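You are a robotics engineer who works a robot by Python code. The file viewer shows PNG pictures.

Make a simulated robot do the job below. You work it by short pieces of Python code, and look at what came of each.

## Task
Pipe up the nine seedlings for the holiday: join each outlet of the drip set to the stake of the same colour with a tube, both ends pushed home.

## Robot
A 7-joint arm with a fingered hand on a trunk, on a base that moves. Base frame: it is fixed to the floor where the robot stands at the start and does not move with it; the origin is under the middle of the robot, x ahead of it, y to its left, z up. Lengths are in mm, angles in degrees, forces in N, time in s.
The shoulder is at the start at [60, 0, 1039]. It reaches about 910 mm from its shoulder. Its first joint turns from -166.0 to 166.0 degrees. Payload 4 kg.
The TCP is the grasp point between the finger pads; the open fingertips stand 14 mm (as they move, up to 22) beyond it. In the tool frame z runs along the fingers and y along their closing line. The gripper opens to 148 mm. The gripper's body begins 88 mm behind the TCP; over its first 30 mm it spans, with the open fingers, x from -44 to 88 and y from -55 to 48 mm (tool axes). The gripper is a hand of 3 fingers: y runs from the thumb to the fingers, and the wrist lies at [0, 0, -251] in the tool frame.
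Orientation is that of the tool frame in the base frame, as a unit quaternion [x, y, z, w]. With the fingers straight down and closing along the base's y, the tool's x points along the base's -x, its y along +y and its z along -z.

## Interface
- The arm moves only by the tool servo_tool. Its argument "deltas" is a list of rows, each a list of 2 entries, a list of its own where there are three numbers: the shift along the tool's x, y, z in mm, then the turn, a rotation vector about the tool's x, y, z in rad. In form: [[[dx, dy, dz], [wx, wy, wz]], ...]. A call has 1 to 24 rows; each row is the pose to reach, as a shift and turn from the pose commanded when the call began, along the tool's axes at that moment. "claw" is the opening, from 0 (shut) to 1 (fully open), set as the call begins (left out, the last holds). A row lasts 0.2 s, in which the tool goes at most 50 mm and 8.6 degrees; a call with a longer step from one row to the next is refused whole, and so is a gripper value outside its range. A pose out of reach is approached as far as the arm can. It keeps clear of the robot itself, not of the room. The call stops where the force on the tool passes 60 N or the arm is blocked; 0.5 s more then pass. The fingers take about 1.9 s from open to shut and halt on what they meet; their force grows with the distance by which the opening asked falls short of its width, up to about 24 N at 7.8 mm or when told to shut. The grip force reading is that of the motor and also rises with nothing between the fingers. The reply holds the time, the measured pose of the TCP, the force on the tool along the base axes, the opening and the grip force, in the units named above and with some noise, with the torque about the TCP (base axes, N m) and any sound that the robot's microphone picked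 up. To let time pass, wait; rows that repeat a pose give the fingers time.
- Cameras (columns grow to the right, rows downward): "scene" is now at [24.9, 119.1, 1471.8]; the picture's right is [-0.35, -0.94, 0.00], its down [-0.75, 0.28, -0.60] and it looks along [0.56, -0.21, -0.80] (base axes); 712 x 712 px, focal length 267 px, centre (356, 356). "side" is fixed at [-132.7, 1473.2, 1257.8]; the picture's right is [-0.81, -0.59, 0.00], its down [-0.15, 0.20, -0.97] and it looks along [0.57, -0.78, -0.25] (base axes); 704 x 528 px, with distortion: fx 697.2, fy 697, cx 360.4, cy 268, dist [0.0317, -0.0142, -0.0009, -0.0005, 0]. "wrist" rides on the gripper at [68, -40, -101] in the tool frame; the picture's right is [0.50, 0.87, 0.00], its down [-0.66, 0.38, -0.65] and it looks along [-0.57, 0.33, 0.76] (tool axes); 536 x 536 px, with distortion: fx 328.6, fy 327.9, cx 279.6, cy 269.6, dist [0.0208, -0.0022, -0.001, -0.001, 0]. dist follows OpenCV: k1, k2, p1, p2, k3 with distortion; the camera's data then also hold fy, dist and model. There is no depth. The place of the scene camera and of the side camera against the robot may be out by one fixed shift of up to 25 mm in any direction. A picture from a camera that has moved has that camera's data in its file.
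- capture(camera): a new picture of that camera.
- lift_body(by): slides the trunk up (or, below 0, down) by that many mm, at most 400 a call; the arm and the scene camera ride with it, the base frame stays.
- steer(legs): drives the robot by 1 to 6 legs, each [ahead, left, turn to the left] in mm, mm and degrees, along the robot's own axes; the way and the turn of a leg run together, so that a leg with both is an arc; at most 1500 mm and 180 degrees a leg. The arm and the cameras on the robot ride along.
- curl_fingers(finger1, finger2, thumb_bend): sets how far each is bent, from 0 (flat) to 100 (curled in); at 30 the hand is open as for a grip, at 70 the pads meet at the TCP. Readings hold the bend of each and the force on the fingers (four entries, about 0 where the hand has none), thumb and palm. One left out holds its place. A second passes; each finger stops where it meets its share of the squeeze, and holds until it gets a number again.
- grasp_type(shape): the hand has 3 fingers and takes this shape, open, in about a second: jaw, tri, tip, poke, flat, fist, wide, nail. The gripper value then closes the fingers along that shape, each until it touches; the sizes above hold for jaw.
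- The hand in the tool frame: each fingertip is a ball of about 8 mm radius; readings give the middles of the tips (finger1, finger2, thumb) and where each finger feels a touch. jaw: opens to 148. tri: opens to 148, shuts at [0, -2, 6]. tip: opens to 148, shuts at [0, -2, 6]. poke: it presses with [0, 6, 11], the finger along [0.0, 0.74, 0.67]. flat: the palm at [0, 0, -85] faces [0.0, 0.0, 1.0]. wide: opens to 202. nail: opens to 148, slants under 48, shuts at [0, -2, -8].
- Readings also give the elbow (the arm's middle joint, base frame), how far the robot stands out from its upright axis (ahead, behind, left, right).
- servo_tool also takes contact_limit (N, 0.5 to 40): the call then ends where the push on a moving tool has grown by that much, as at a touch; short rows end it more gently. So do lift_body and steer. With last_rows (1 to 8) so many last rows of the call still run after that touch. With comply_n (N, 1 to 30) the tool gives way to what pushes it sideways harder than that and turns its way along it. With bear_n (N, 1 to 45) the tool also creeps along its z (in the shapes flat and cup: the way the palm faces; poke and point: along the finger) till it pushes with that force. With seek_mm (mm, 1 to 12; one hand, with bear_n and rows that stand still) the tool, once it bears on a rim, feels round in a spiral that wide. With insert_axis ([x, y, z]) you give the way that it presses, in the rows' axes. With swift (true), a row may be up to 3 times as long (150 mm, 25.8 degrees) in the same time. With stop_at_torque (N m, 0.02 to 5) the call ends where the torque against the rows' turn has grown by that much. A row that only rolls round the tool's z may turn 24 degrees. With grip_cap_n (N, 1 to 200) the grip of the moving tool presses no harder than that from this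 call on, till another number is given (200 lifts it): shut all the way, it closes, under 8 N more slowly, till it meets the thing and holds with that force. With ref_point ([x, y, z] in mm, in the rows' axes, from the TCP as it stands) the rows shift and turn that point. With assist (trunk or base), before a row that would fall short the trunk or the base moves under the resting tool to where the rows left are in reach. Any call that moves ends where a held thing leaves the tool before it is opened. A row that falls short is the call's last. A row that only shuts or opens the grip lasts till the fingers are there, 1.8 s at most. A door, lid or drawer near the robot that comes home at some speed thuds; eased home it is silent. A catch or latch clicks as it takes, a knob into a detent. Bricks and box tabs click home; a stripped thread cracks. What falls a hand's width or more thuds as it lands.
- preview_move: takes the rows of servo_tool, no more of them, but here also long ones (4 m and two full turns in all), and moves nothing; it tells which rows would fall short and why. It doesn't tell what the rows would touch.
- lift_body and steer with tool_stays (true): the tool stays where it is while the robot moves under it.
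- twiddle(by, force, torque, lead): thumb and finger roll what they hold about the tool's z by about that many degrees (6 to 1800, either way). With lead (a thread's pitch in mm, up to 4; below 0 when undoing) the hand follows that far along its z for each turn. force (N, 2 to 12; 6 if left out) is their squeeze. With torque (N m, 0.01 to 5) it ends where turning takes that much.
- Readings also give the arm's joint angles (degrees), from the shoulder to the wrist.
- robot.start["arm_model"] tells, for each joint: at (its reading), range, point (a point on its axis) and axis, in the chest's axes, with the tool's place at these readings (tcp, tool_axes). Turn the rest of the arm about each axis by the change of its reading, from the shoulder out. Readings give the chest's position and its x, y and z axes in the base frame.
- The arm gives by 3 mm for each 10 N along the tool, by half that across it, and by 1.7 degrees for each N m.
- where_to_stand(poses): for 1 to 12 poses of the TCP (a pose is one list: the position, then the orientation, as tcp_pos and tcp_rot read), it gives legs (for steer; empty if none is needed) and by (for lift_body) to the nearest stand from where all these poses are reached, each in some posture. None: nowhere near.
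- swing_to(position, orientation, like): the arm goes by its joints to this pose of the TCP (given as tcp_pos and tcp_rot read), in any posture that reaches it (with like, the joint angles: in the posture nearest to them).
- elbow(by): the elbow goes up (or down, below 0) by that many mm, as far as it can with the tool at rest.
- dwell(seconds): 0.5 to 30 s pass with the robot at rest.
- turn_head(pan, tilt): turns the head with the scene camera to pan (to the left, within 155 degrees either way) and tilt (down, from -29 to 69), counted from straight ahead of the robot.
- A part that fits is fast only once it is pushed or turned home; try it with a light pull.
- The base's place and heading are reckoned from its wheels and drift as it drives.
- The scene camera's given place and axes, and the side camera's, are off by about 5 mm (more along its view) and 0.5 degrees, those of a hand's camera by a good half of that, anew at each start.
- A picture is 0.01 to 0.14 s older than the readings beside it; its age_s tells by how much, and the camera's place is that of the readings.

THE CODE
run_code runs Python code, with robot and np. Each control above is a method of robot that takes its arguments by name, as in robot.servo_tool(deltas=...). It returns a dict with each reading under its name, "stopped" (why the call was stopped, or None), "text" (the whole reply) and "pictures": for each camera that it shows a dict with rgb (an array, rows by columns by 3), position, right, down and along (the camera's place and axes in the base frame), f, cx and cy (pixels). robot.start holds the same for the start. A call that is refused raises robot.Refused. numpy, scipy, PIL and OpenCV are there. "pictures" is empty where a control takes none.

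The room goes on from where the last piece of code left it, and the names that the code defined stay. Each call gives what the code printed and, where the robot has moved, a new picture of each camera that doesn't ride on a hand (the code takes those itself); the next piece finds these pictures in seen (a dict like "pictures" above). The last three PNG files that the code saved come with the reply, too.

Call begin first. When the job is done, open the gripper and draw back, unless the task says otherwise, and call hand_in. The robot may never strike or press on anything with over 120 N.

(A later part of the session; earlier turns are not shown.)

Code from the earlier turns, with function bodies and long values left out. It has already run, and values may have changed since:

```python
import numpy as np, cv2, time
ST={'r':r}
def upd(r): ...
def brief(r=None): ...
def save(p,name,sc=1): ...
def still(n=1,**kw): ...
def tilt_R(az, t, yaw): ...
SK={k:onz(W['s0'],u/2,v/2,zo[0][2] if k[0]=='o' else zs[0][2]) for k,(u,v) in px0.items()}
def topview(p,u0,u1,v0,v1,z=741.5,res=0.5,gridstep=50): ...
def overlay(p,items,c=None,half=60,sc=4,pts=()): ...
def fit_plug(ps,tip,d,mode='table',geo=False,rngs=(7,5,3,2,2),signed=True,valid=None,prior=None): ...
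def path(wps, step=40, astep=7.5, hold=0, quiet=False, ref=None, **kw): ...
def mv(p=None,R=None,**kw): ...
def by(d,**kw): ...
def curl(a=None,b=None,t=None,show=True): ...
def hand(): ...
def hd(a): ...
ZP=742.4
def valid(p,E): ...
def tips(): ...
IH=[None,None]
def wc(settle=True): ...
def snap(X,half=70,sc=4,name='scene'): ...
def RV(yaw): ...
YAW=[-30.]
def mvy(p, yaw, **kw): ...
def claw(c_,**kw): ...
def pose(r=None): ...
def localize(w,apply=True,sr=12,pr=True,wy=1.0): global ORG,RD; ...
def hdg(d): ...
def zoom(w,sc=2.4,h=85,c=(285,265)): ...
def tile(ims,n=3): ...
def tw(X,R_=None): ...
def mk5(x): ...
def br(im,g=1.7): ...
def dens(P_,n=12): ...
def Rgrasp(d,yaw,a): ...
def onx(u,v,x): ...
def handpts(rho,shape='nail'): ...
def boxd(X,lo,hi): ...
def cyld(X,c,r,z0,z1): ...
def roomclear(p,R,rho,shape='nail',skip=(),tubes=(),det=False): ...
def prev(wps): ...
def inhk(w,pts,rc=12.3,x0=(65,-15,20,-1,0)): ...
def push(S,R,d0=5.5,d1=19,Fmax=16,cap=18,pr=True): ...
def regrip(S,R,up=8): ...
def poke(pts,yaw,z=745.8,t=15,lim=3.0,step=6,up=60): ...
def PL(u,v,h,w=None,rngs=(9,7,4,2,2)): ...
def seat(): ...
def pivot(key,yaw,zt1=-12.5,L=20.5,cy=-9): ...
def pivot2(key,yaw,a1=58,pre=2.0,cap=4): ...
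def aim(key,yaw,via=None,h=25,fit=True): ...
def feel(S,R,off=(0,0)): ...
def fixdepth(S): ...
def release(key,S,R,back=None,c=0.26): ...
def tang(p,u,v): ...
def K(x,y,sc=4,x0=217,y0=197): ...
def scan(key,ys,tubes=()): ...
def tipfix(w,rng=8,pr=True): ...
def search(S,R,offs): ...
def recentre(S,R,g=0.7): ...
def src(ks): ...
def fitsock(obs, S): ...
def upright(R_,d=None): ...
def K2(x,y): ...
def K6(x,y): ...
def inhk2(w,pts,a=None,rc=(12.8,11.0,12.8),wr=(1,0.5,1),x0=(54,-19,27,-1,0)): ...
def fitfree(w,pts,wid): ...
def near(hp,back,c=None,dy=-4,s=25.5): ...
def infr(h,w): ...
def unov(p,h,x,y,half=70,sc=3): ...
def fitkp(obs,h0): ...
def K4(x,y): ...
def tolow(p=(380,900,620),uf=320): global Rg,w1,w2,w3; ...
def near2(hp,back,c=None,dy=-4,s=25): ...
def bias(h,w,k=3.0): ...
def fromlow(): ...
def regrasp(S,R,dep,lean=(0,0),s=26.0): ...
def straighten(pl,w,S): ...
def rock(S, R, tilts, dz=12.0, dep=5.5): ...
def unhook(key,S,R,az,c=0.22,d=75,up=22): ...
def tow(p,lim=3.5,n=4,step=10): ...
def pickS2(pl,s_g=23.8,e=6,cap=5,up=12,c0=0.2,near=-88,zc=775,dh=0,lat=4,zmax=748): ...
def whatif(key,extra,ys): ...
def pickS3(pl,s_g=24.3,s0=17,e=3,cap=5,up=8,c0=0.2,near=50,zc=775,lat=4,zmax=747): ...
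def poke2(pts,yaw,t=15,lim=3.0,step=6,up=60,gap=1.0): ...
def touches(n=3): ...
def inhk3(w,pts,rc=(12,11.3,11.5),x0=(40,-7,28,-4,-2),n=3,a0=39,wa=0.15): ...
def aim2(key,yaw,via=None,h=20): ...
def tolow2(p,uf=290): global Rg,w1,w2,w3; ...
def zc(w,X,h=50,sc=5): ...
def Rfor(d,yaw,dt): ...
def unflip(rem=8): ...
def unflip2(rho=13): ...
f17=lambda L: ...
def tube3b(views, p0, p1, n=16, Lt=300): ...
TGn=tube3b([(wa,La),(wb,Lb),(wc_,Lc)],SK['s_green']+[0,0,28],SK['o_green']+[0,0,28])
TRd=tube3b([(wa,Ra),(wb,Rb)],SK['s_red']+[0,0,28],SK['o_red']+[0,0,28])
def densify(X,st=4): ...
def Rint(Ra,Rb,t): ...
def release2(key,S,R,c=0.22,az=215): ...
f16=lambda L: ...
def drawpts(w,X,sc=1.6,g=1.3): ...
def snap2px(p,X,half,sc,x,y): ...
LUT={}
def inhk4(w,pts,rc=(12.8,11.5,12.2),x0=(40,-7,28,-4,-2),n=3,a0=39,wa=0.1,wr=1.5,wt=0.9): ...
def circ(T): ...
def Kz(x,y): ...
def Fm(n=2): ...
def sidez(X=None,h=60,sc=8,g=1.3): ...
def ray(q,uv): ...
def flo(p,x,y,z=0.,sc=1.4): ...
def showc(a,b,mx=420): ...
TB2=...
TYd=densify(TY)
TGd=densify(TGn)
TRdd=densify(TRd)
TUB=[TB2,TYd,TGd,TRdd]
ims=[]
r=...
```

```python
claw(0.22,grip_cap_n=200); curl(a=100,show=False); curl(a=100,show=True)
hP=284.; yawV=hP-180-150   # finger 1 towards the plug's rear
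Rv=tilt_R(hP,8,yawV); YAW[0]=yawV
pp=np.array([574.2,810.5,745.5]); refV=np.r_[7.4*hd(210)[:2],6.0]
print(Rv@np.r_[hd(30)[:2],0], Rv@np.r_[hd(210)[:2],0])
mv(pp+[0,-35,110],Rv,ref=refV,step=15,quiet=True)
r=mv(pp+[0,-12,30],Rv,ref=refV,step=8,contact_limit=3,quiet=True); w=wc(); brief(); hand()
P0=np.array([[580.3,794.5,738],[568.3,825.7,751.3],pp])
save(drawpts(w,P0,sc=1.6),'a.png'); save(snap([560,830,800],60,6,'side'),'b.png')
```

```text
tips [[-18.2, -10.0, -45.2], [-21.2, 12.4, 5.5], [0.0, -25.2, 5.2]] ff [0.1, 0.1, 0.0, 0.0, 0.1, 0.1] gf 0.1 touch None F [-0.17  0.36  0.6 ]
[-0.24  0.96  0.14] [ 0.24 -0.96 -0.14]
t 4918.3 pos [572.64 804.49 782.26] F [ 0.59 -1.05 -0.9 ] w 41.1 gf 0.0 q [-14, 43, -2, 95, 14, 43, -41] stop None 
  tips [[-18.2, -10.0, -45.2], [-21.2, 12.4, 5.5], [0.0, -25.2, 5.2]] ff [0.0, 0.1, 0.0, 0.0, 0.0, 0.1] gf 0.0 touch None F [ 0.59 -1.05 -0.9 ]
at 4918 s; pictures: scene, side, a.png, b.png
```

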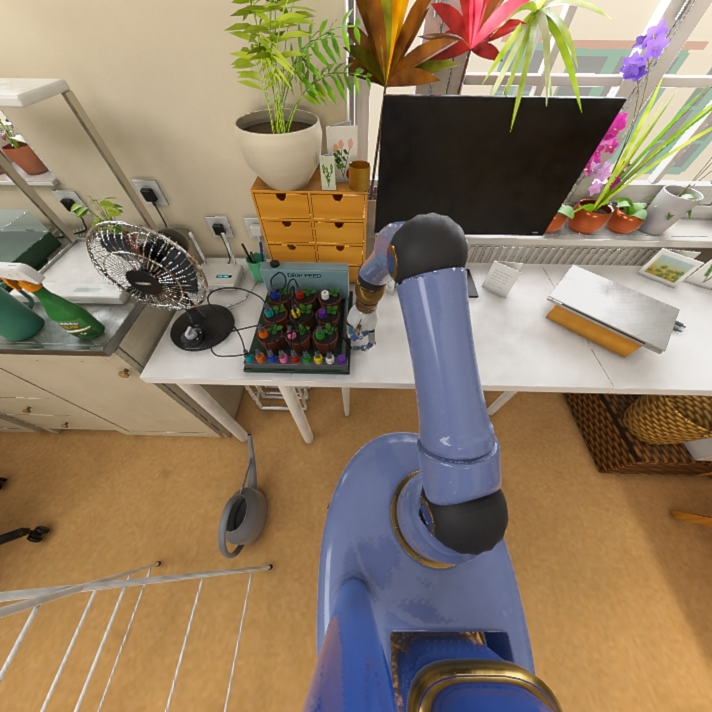

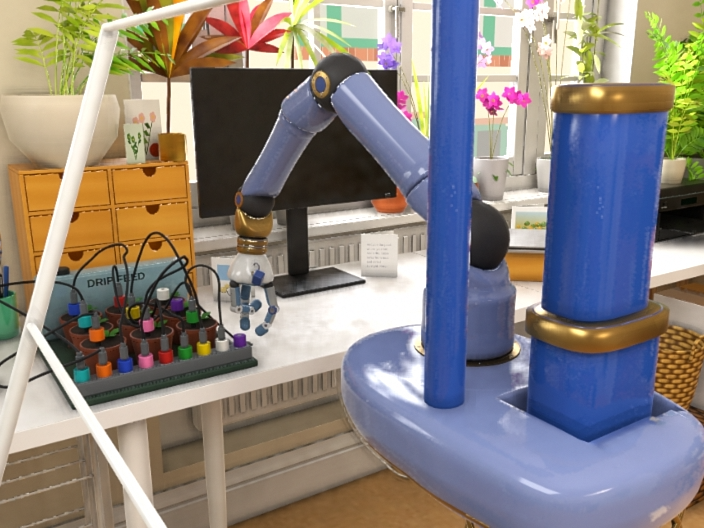

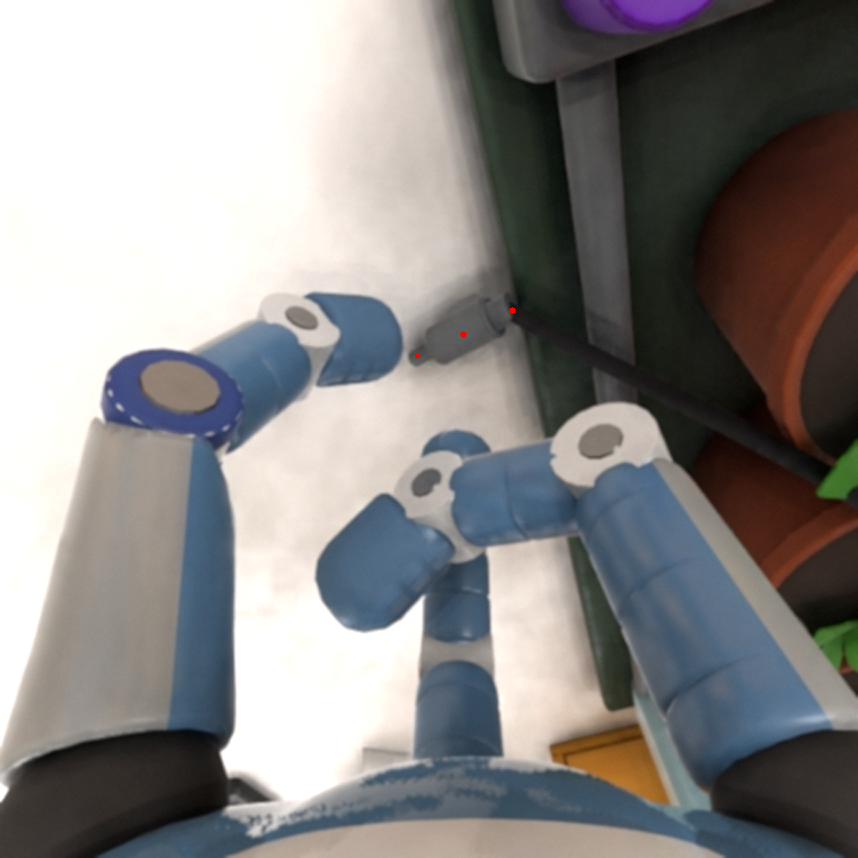

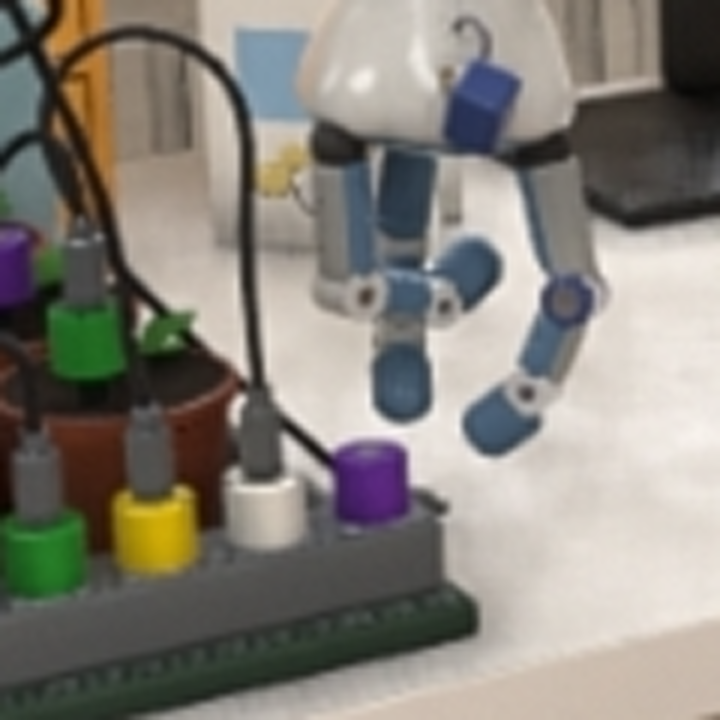

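```python
pp2=pp+[0,-0.8,0]
mv(pp2+[0,-1,14],Rv,ref=refV,step=5,quiet=True); ims=[br(zoom(wc(),2.4,85,(285,245)),1.4)]
r=path([(pp2+[0,0,0.3],Rv)],ref=refV,step=1.5,contact_limit=2.5,quiet=True); print(tw(refV)); hand(); ims.append(br(zoom(wc(),2.4,85,(285,245)),1.4))
still(1,grip_cap_n=7)
curl(b=66,t=66); ims.append(br(zoom(wc(),2.4,85,(285,245)),1.4))
save(tile(ims,3),'a.png')
```

```text
[573.38 810.28 745.76]
  tips [[-18.2, -10.0, -45.2], [-21.2, 12.4, 5.5], [0.0, -25.2, 5.2]] ff [0.1, 0.0, 0.0, 0.0, 0.0, 0.0] gf 0.1 touch None F [ 0.06  0.36 -0.6 ]
  tips [[-18.2, -10.0, -45.2], [-16.4, 8.9, 6.9], [0.2, -12.8, 1.8]] ff [0.0, 1.9, 0.0, 0.0, 1.0, 0.1] gf 0.8 touch [None, [-15.8, 4.2, 13.1], [-1.9, -6.0, 4.2]] F [ 0.29 -0.64  2.  ]
at 4925 s; pictures: scene, side, a.png
```

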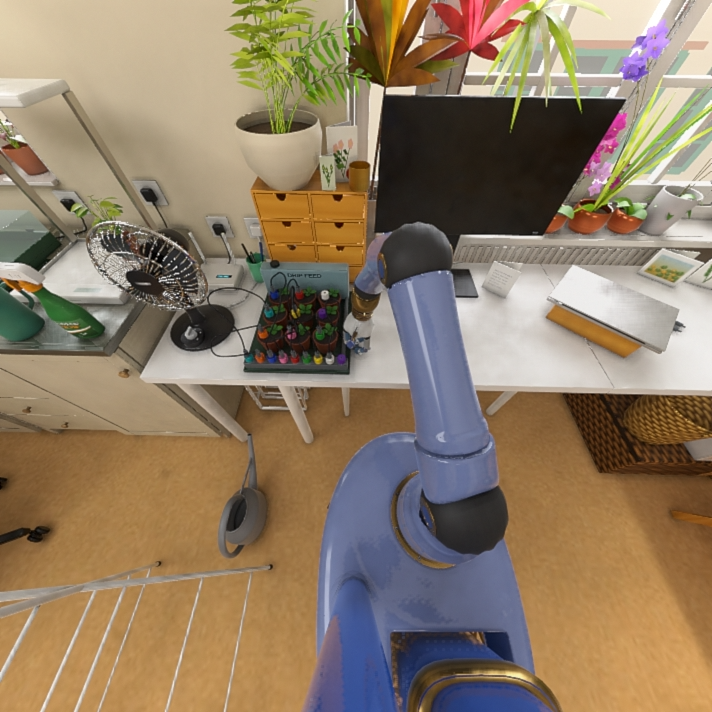

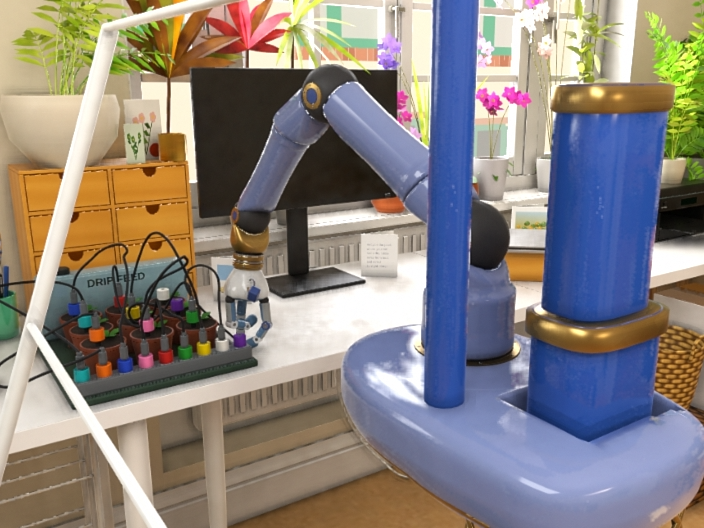

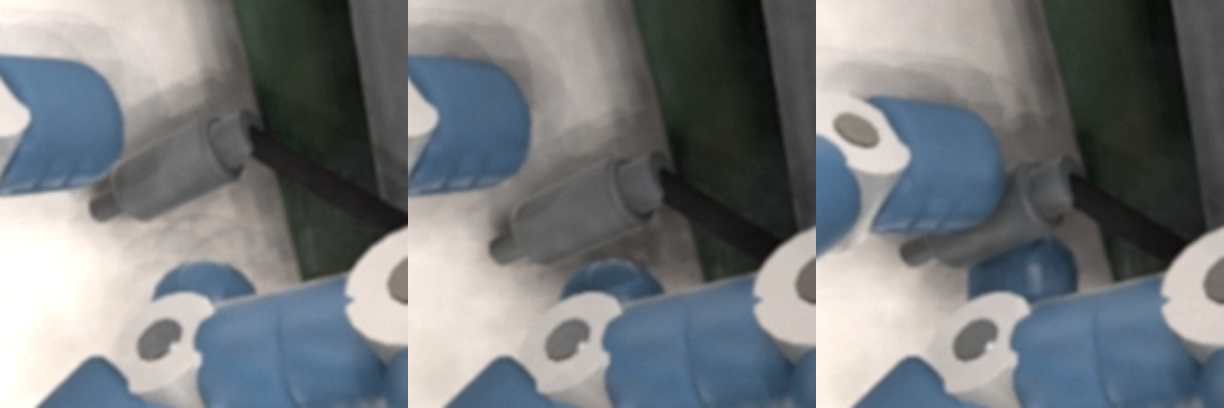

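```python
by([0,0,1.2],step=1,quiet=True); hand()
curl(b=69,t=67); ims=[br(zoom(wc(),2.4,85,(285,245)),1.4)]; hand(); print(ST['r']['bend'])
save(tile(ims,1),'a.png')
```

```text
tips [[-18.2, -10.0, -45.2], [-14.3, 7.6, 7.0], [0.2, -12.8, 1.8]] ff [0.0, 1.7, 0.1, 0.0, 1.9, 0.0] gf 2.2 touch [None, [-12.0, 1.6, 7.3], [-1.8, -7.2, 3.9]] F [-0.47 -0.66 -0.2 ]
  tips [[-18.2, -10.0, -45.2], [-15.8, 10.3, 8.7], [-0.3, -9.3, 1.5]] ff [0.0, 3.2, 0.1, 0.0, 4.5, 0.1] gf 4.3 touch [None, [-13.1, 4.9, 10.7], [-3.0, -4.3, 6.2]] F [-1.22 -3.09  0.6 ]
  tips [[-18.2, -10.0, -45.2], [-15.8, 10.3, 8.7], [-0.3, -9.3, 1.5]] ff [0.1, 3.1, 0.1, 0.0, 4.5, 0.0] gf 4.1 touch [None, [-14.7, 3.8, 10.0], [-3.3, -5.3, 6.2]] F [-1.83 -2.71  0.8 ]
[100.0, 63.0, 68.0]
at 4927 s; pictures: scene, side, a.png
```

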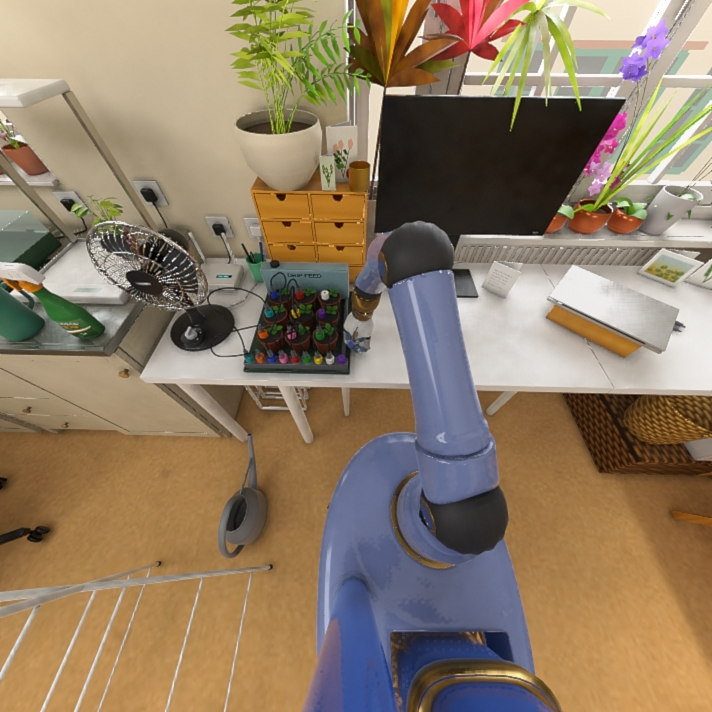

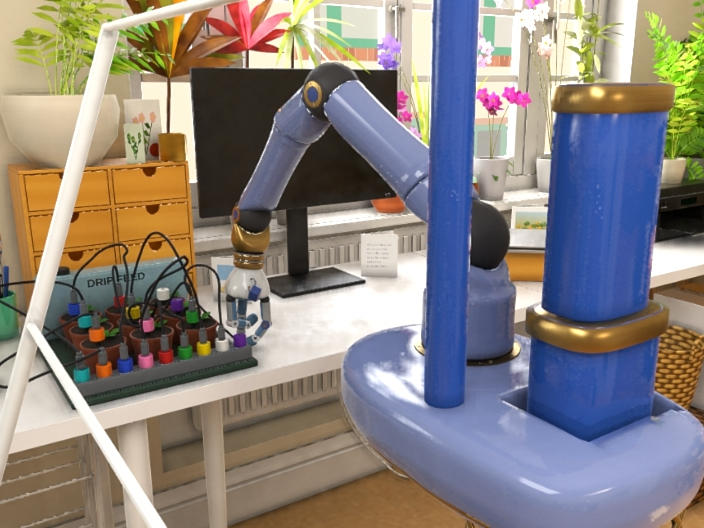

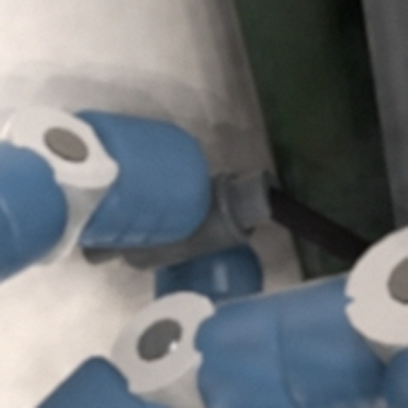

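```python
ims=[]
r=by(8*hd(286),step=2,quiet=True); hand(); ims.append(br(zoom(wc(),2.4,85,(285,245)),1.4))
r=by(20*hd(290)+[0,0,0],step=3,contact_limit=3,quiet=True); hand(); ims.append(br(zoom(wc(),2.4,85,(285,245)),1.4))
save(tile(ims,2),'a.png'); print(tw(refV))
```

```text
tips [[-18.2, -10.0, -45.2], [-14.4, 8.7, 8.1], [0.8, -12.7, 1.6]] ff [0.0, 2.0, 0.1, 0.0, 1.2, 0.0] gf 1.8 touch [None, [-14.2, 1.9, 11.0], [-3.2, -6.6, 5.3]] F [-0.23 -0.22  0.4 ]
  tips [[-18.2, -10.0, -45.2], [-16.0, 10.8, 9.2], [0.5, -8.0, 0.8]] ff [0.1, 4.0, 0.1, 0.0, 3.1, 0.0] gf 3.8 touch [None, [-13.9, 5.6, 10.1], [-4.5, -4.2, 8.9]] F [ 0.22 -0.01  0.2 ]
[582.1  785.21 747.67]
at 4931 s; pictures: scene, side, a.png
```

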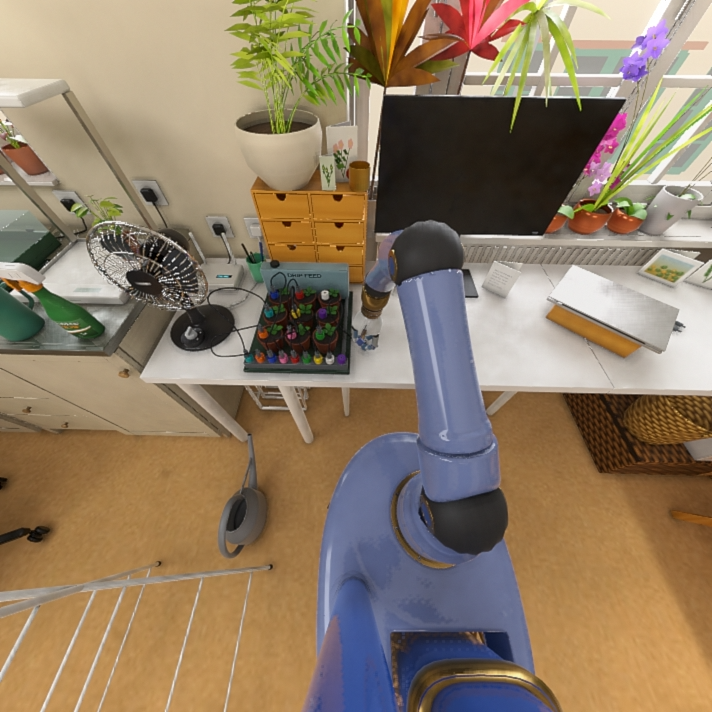

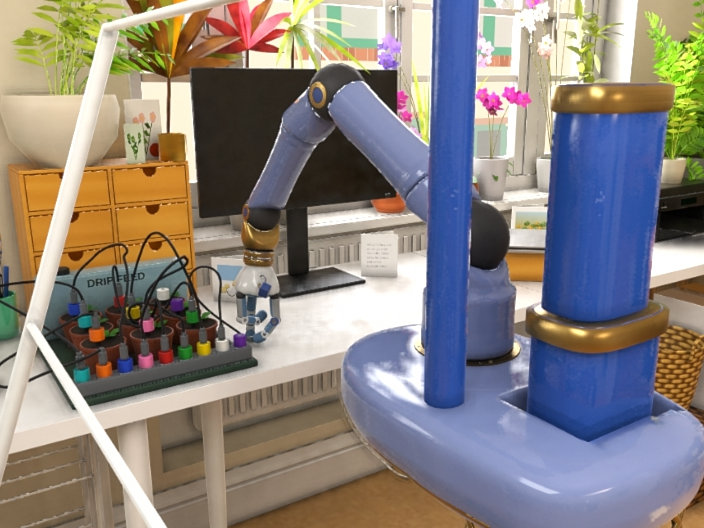

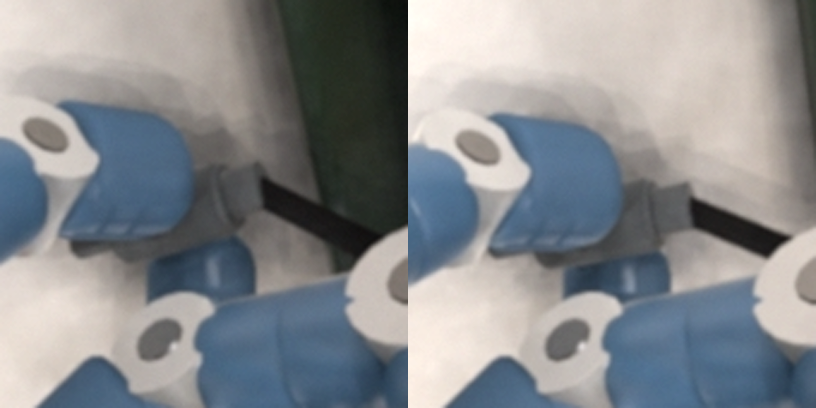

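```python
ims=[]
r=by(25*hd(288),step=4,contact_limit=3,quiet=True); hand(); ims.append(br(zoom(wc(),2.4,85,(285,245)),1.4))
r=by(25*hd(285),step=4,contact_limit=3,quiet=True); hand(); ims.append(br(zoom(wc(),2.4,85,(285,245)),1.4))
save(tile(ims,2),'a.png'); print(tw(refV)); save(snap([570,800,800],82,5,'side'),'b.png')
```

```text
tips [[-18.2, -10.0, -45.2], [-16.0, 10.8, 9.2], [0.5, -8.0, 0.8]] ff [0.0, 4.8, 0.1, 0.1, 3.5, 0.1] gf 4.2 touch [None, [-14.5, 5.1, 10.9], [-3.9, -5.0, 8.6]] F [-1.32  0.71  1.1 ]
  tips [[-18.2, -10.0, -45.2], [-16.0, 10.8, 9.2], [0.5, -8.0, 0.8]] ff [0.0, 3.9, 0.0, 0.0, 3.3, 0.1] gf 3.5 touch [None, [-13.0, 5.0, 10.3], [-4.1, -5.8, 8.1]] F [0.86 0.29 1.2 ]
[597.08 735.86 748.27]
at 4936 s; pictures: scene, side, a.png, b.png
```

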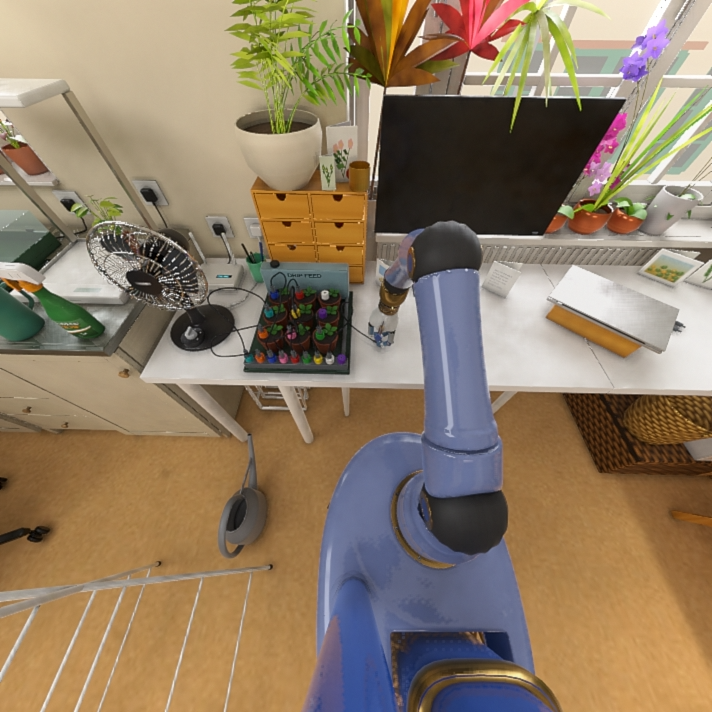

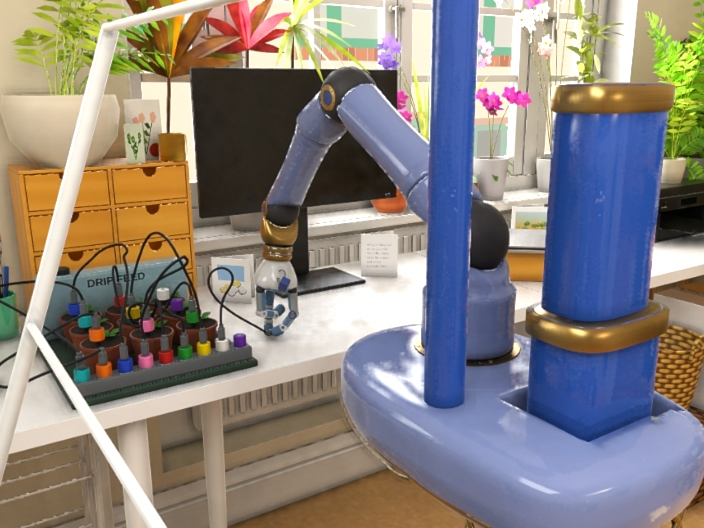

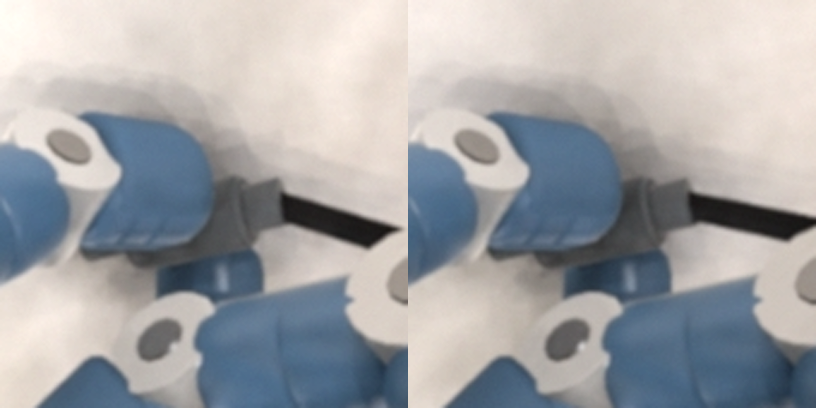

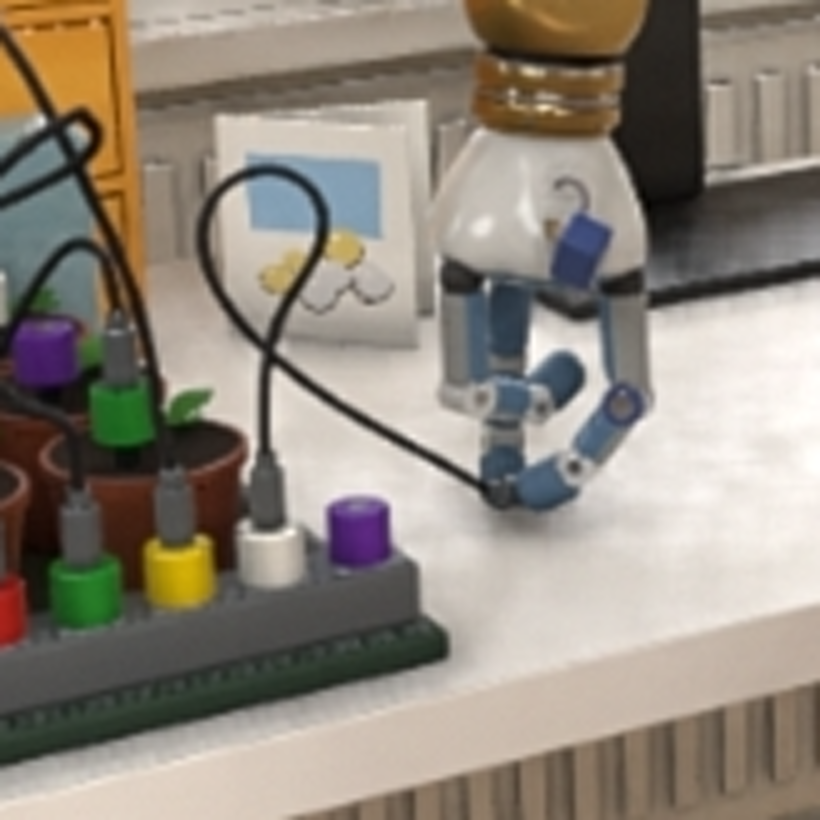

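```python
ims=[]
r=by(30*hd(108)+[0,0,-0.8],step=4,quiet=True); hand(); print(tw(refV)); ims.append(br(zoom(wc(),2.0,110,(300,245)),1.4))
curl(b=64,t=64); ims.append(br(zoom(wc(),2.0,110,(300,245)),1.4))
curl(b=61,t=61); upd(robot.dwell(seconds=2)); ims.append(br(zoom(wc(),2.0,110,(300,245)),1.4))
save(tile(ims,3),'a.png'); save(snap([570,800,800],82,5,'side'),'b.png')
```

```text
t 4937.5 pos [586.62 762.82 754.06] F [-0.28 -0.35  0.9 ] w 35.2 gf 2.3 q [-9, 47, -3, 94, 16, 41, -48] stop stopped in row 8: the held thing left the tool; the commanded pose is now the measured one 
  tips [[-18.2, -10.0, -45.2], [-15.4, 7.4, 8.9], [0.0, -11.4, 1.9]] ff [0.1, 3.1, 0.0, 0.0, 1.5, 0.0] gf 2.3 touch [None, [-14.7, 2.2, 12.9], [-3.0, -6.8, 5.5]] F [-0.28 -0.35  0.9 ]
[588.23 756.55 747.07]
  tips [[-18.2, -10.0, -45.2], [-19.4, 9.1, 9.5], [-1.2, -18.2, 4.1]] ff [0.0, 0.9, 0.1, 0.0, 0.0, 0.0] gf 0.3 touch [None, [-21.8, 4.9, 17.5], None] F [-0.32 -0.26  0.5 ]
  tips [[-18.2, -10.0, -45.2], [-21.3, 12.3, 6.4], [0.3, -18.4, -1.1]] ff [0.0, 0.0, 0.0, 0.0, 0.1, 0.1] gf 0.0 touch None F [ 0.89 -0.25  0.3 ]
at 4944 s; pictures: scene, side, a.png, b.png
```

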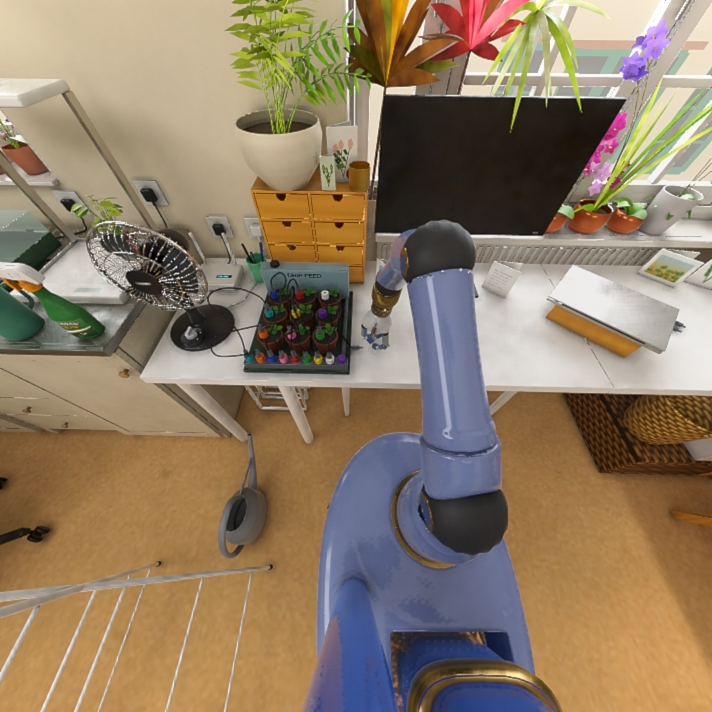

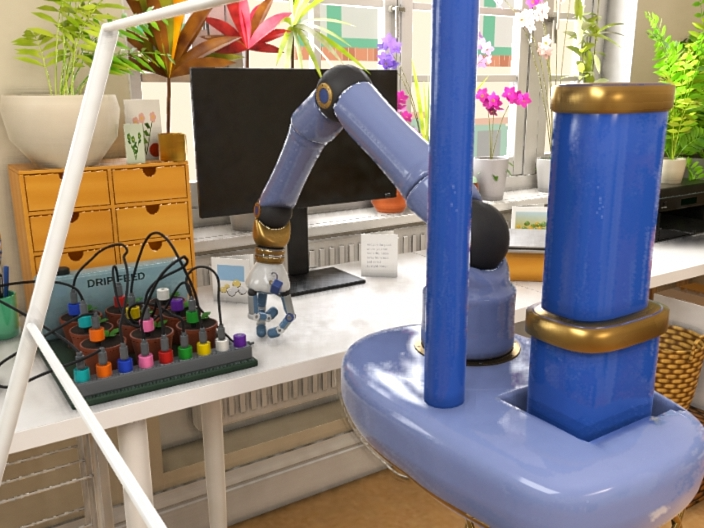

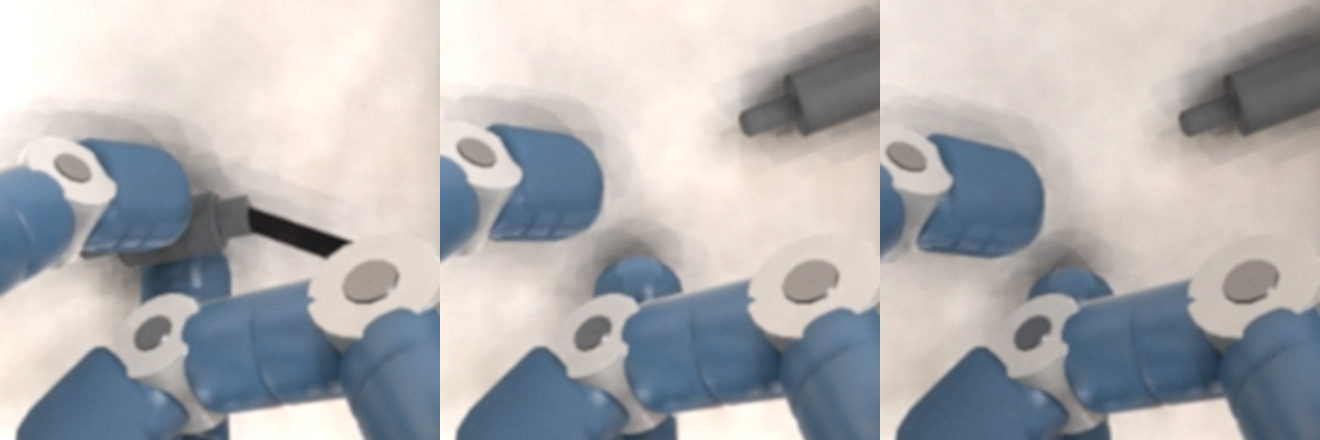

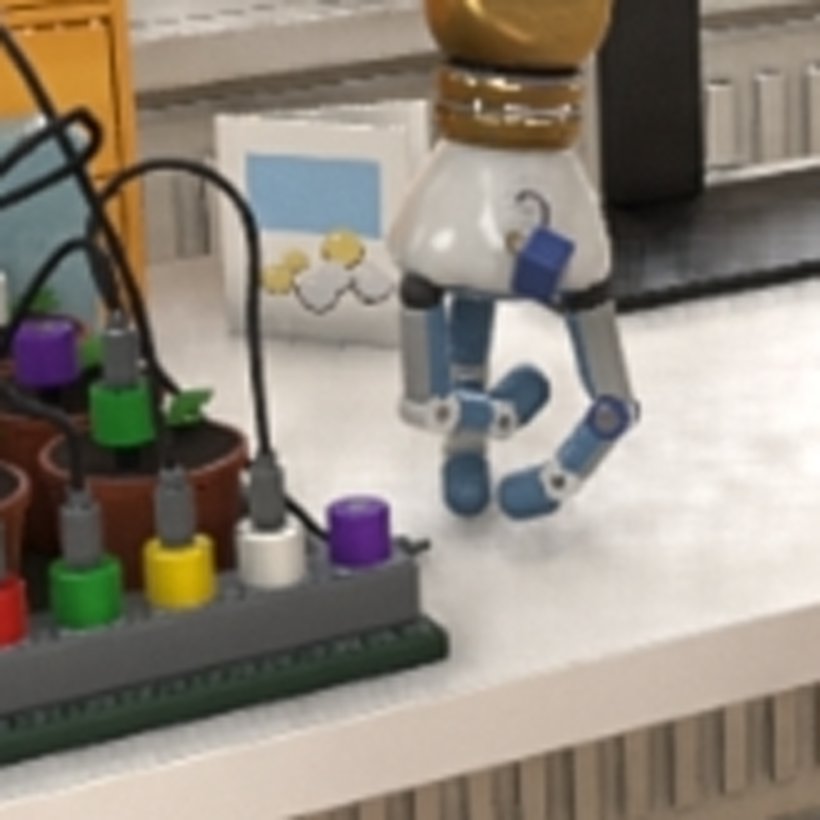

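```python
by([5,-25,70],step=12,quiet=True); claw(0.5,grip_cap_n=200)
mvy([600,720,900],20,quiet=True); mvy([590,740,880],70,quiet=True,claw=0.7); w=wc(); localize(w)
mvy([590,765,810],72,quiet=True,claw=0.35); w=wc(); x=localize(w,apply=False)
pl=fit_plug([w],np.array([578,787,ZP]),hd(285),valid=valid,rngs=(9,7,4,2,2)); print(pl[0],hdg(pl[1]),pl[3])
save(tile([overlay(w,[pl[:2]],half=100,sc=3),topview(w,520,650,740,870,res=0.22,z=ZP)],2),'a.png'); save(br(w['rgb'],1.3),'b.png',1.4); brief()
```

```text
loc n 2 shift [ 0.29 -0.49 -0.32 -0.32] res 0.16
loc n 1 shift [-0.44  0.29  0.   -0.  ] res 0.0
[579.9  789.01 742.4 ] -86.17371023027174 (0.14, [54])
t 4954.4 pos [589.15 762.84 809.68] F [-0.45 -0.21 -0.1 ] w 51.7 gf 0.0 q [0, 42, 16, 94, -15, 47, -138] stop None
at 4954 s; pictures: scene, side, a.png, b.png
```

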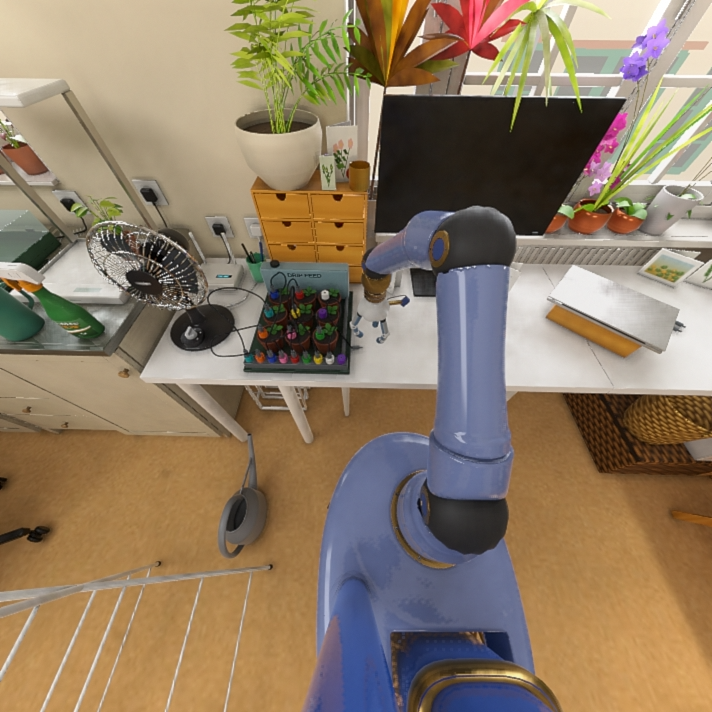

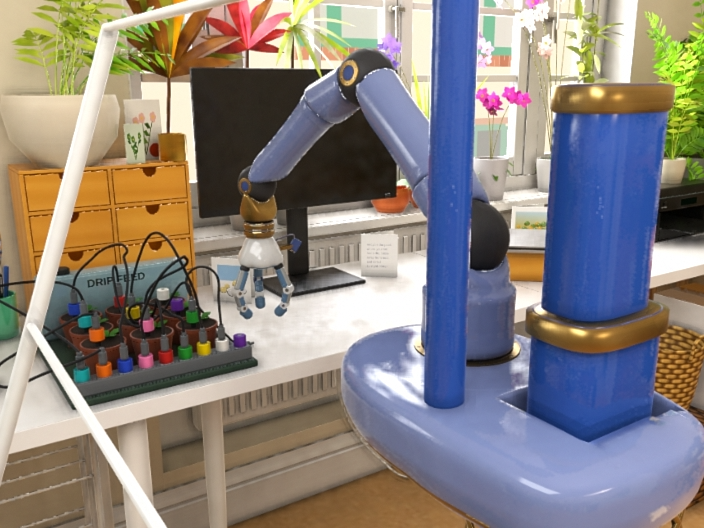

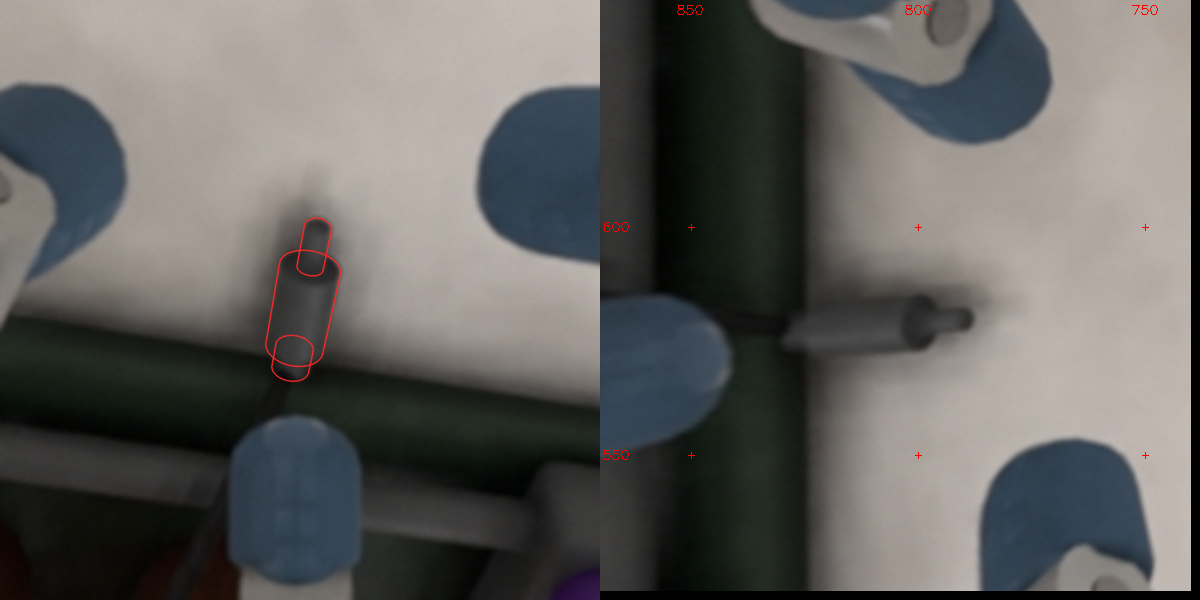

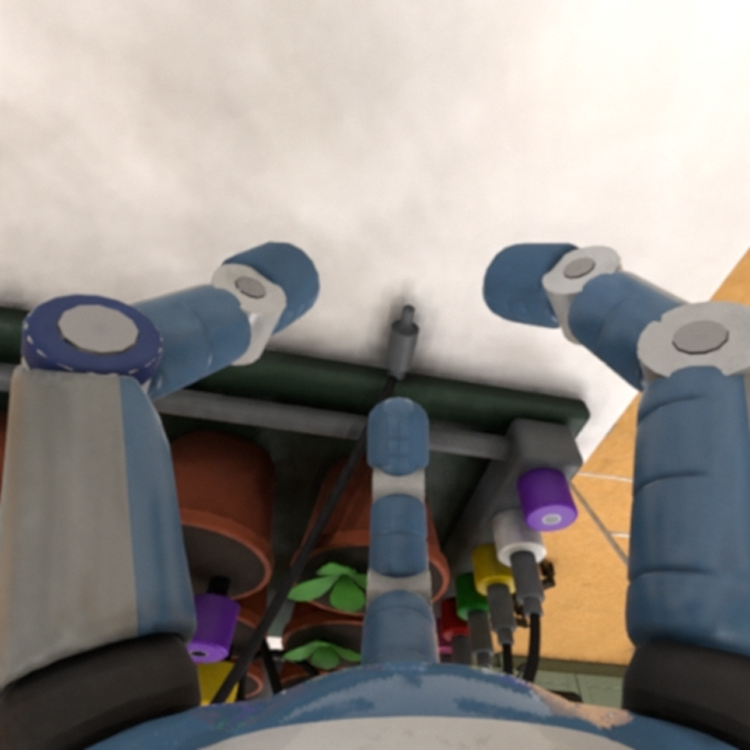

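```python
hh=285.; refW=np.r_[7.4*hd(-30)[:2],6.0]; gP=pl[0]-22.5*pl[1]; gP[2]=745.4
Rw=tilt_R(hh,38,hh-210); YAW[0]=hh-210
print(gP, roomclear(gP+[0,0,1]-Rw@refW,Rw,18.6,shape='jaw'))
prev([(gP+[0,-30,70]-Rw@refW,Rw),(gP-Rw@refW,Rw),(gP+70*hd(hh)-Rw@refW,Rw)])
```

```text
[578.4  811.46 745.4 ] (0.2, 'slab', 0)
every row is in reach
fingertips at the last pose, as now bent (base frame): [[798.0, 438.0, 740.0], [834.0, 472.0, 771.0], [855.0, 427.0, 739.0]]
at 4954 s; pictures: scene, side
```

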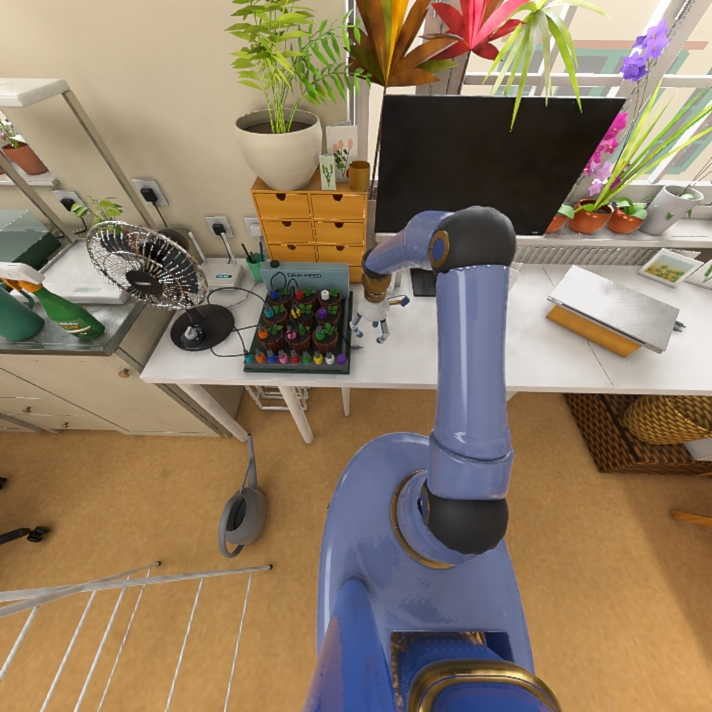

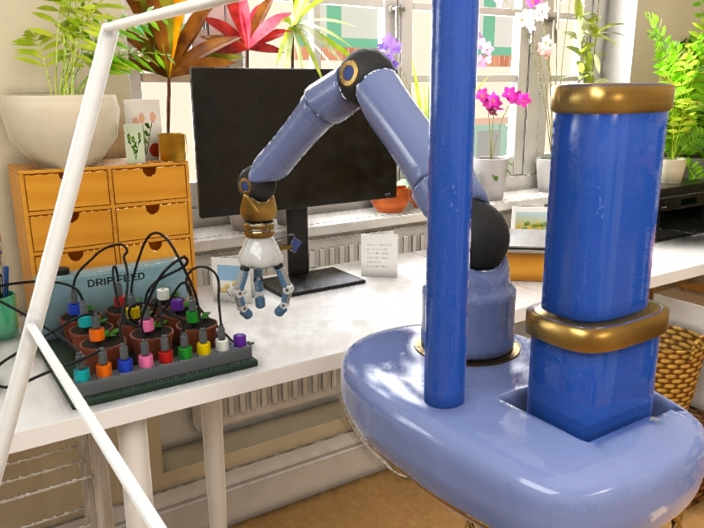

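```python
r=mv(gP+[0,-35,60],Rw,ref=refW,step=10,astep=3,claw=0.16,quiet=True); brief()
r=mv(gP+[0,-4,16],Rw,ref=refW,step=5,contact_limit=3,quiet=True); w=wc(); hand()
p2=fit_plug([w],pl[0],pl[1],valid=valid,rngs=(4,2,2,1,1)); print(p2[0],hdg(p2[1]),p2[3])
save(tile([br(overlay(w,[pl[:2]],half=85,sc=3),1.5),br(zoom(w,3,85,(285,255)),1.5)],2),'a.png'); save(snap([570,800,780],60,6,'side'),'b.png')
```

```text
t 4957.4 pos [576.32 779.7  814.38] F [ 0.45 -0.01  0.4 ] w 22.9 gf 0.1 q [34, 58, 46, 89, -2, 54, -164] stop None 
  tips [[17.2, 9.8, 5.7], [-16.9, 9.7, 5.9], [0.2, -19.6, 6.3]] ff [0.0, 0.0, 0.1, 0.0, 0.1, 0.0] gf 0.0 touch None F [0.68 0.21 0.1 ]
[580.42 788.14 742.4 ] -86.00897609521083 (0.02, [50])
at 4961 s; pictures: scene, side, a.png, b.png
```

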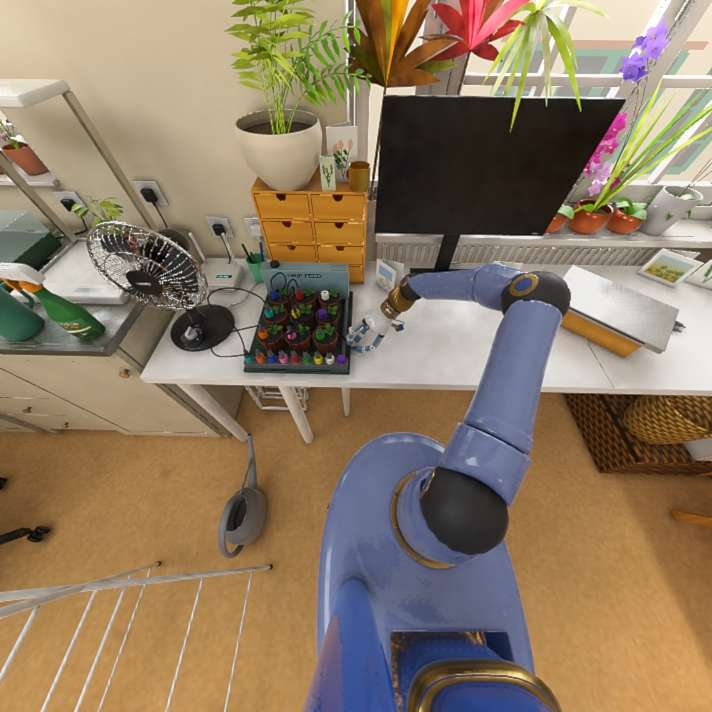

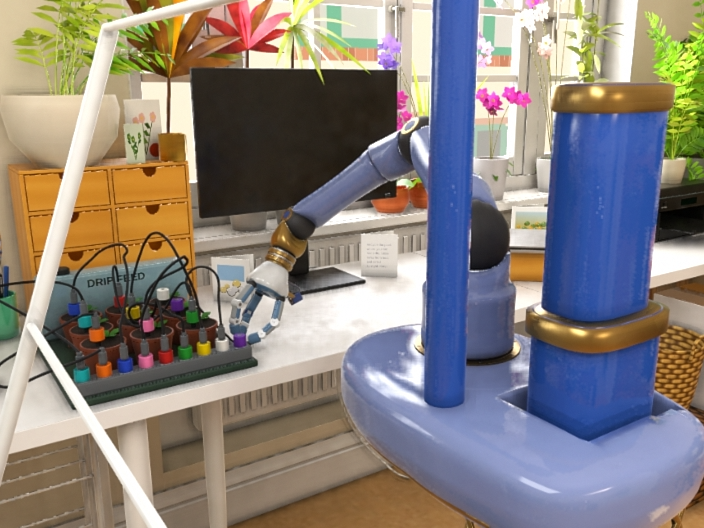

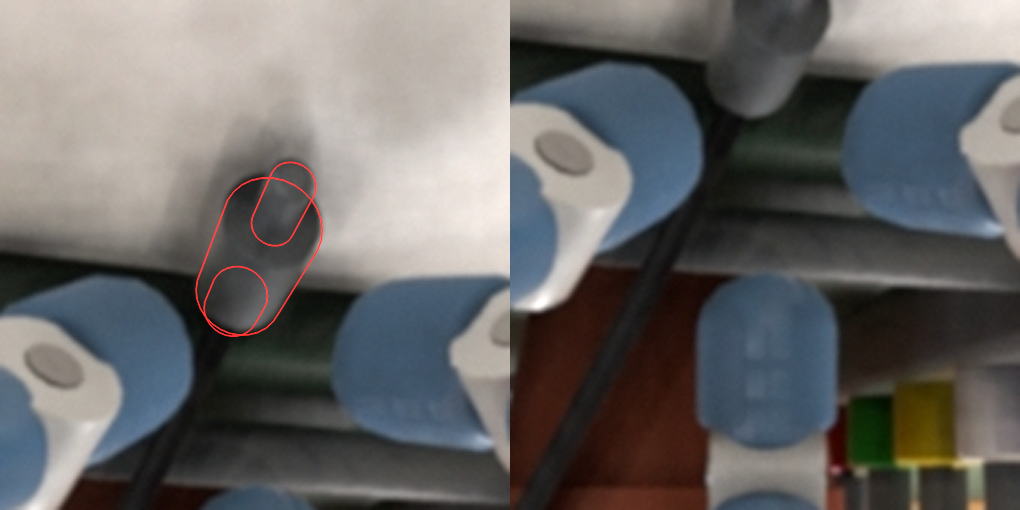

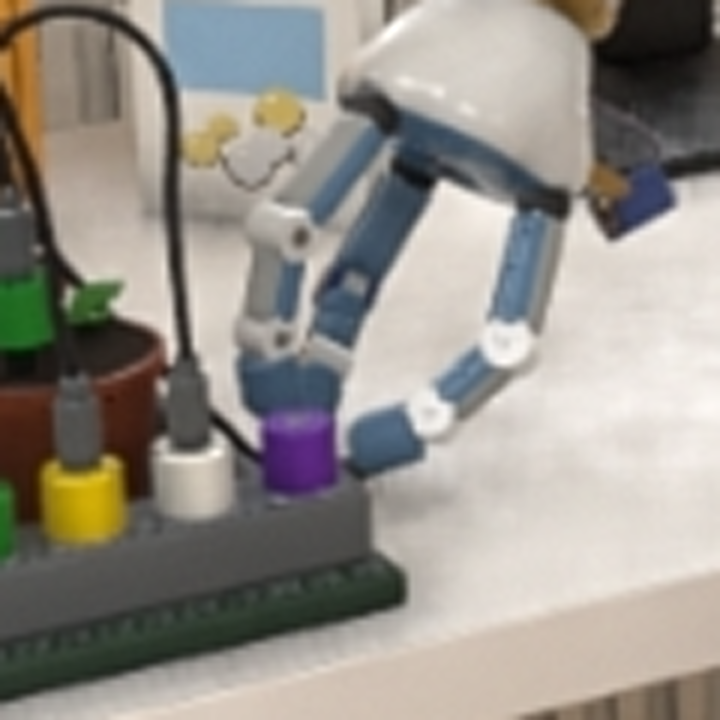

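```python
gP2=gP+[0.5,-0.6,0]; ims=[]
mv(gP2+[0,-0.5,8],Rw,ref=refW,step=3,quiet=True)
r=path([(gP2+[0,0,-2],Rw)],ref=refW,step=0.8,contact_limit=2.0,quiet=True); print(tw(refW)); hand(); ims.append(br(zoom(wc(),3,70,(285,245)),1.5))
print([tw(t_).round(1) for t_ in tips()])
save(tile(ims,1),'a.png')
```

```text
t 4964.2 pos [580.49 812.87 756.78] F [ 0.94 -0.11  0.5 ] w 23.4 gf 0.2 q [31, 68, 49, 88, -11, 48, -158] stop stopped in row 11: the force on the tool changed by as much as was asked; the commanded pose now lies on the row's line, as far along as the tool got 
[581.05 810.81 747.5 ]
  tips [[17.2, 9.8, 5.7], [-16.9, 9.7, 5.9], [0.0, -19.2, 5.9]] ff [0.1, 0.1, 0.1, 0.0, 0.8, 0.0] gf 0.2 touch [None, None, [5.4, -20.2, 15.5]] F [ 0.94 -0.11  0.5 ]
[array([565.1, 804.2, 746.1]), array([575.6, 831.2, 764.1]), array([597.9, 812.4, 745.6])]
at 4965 s; pictures: scene, side, a.png
```

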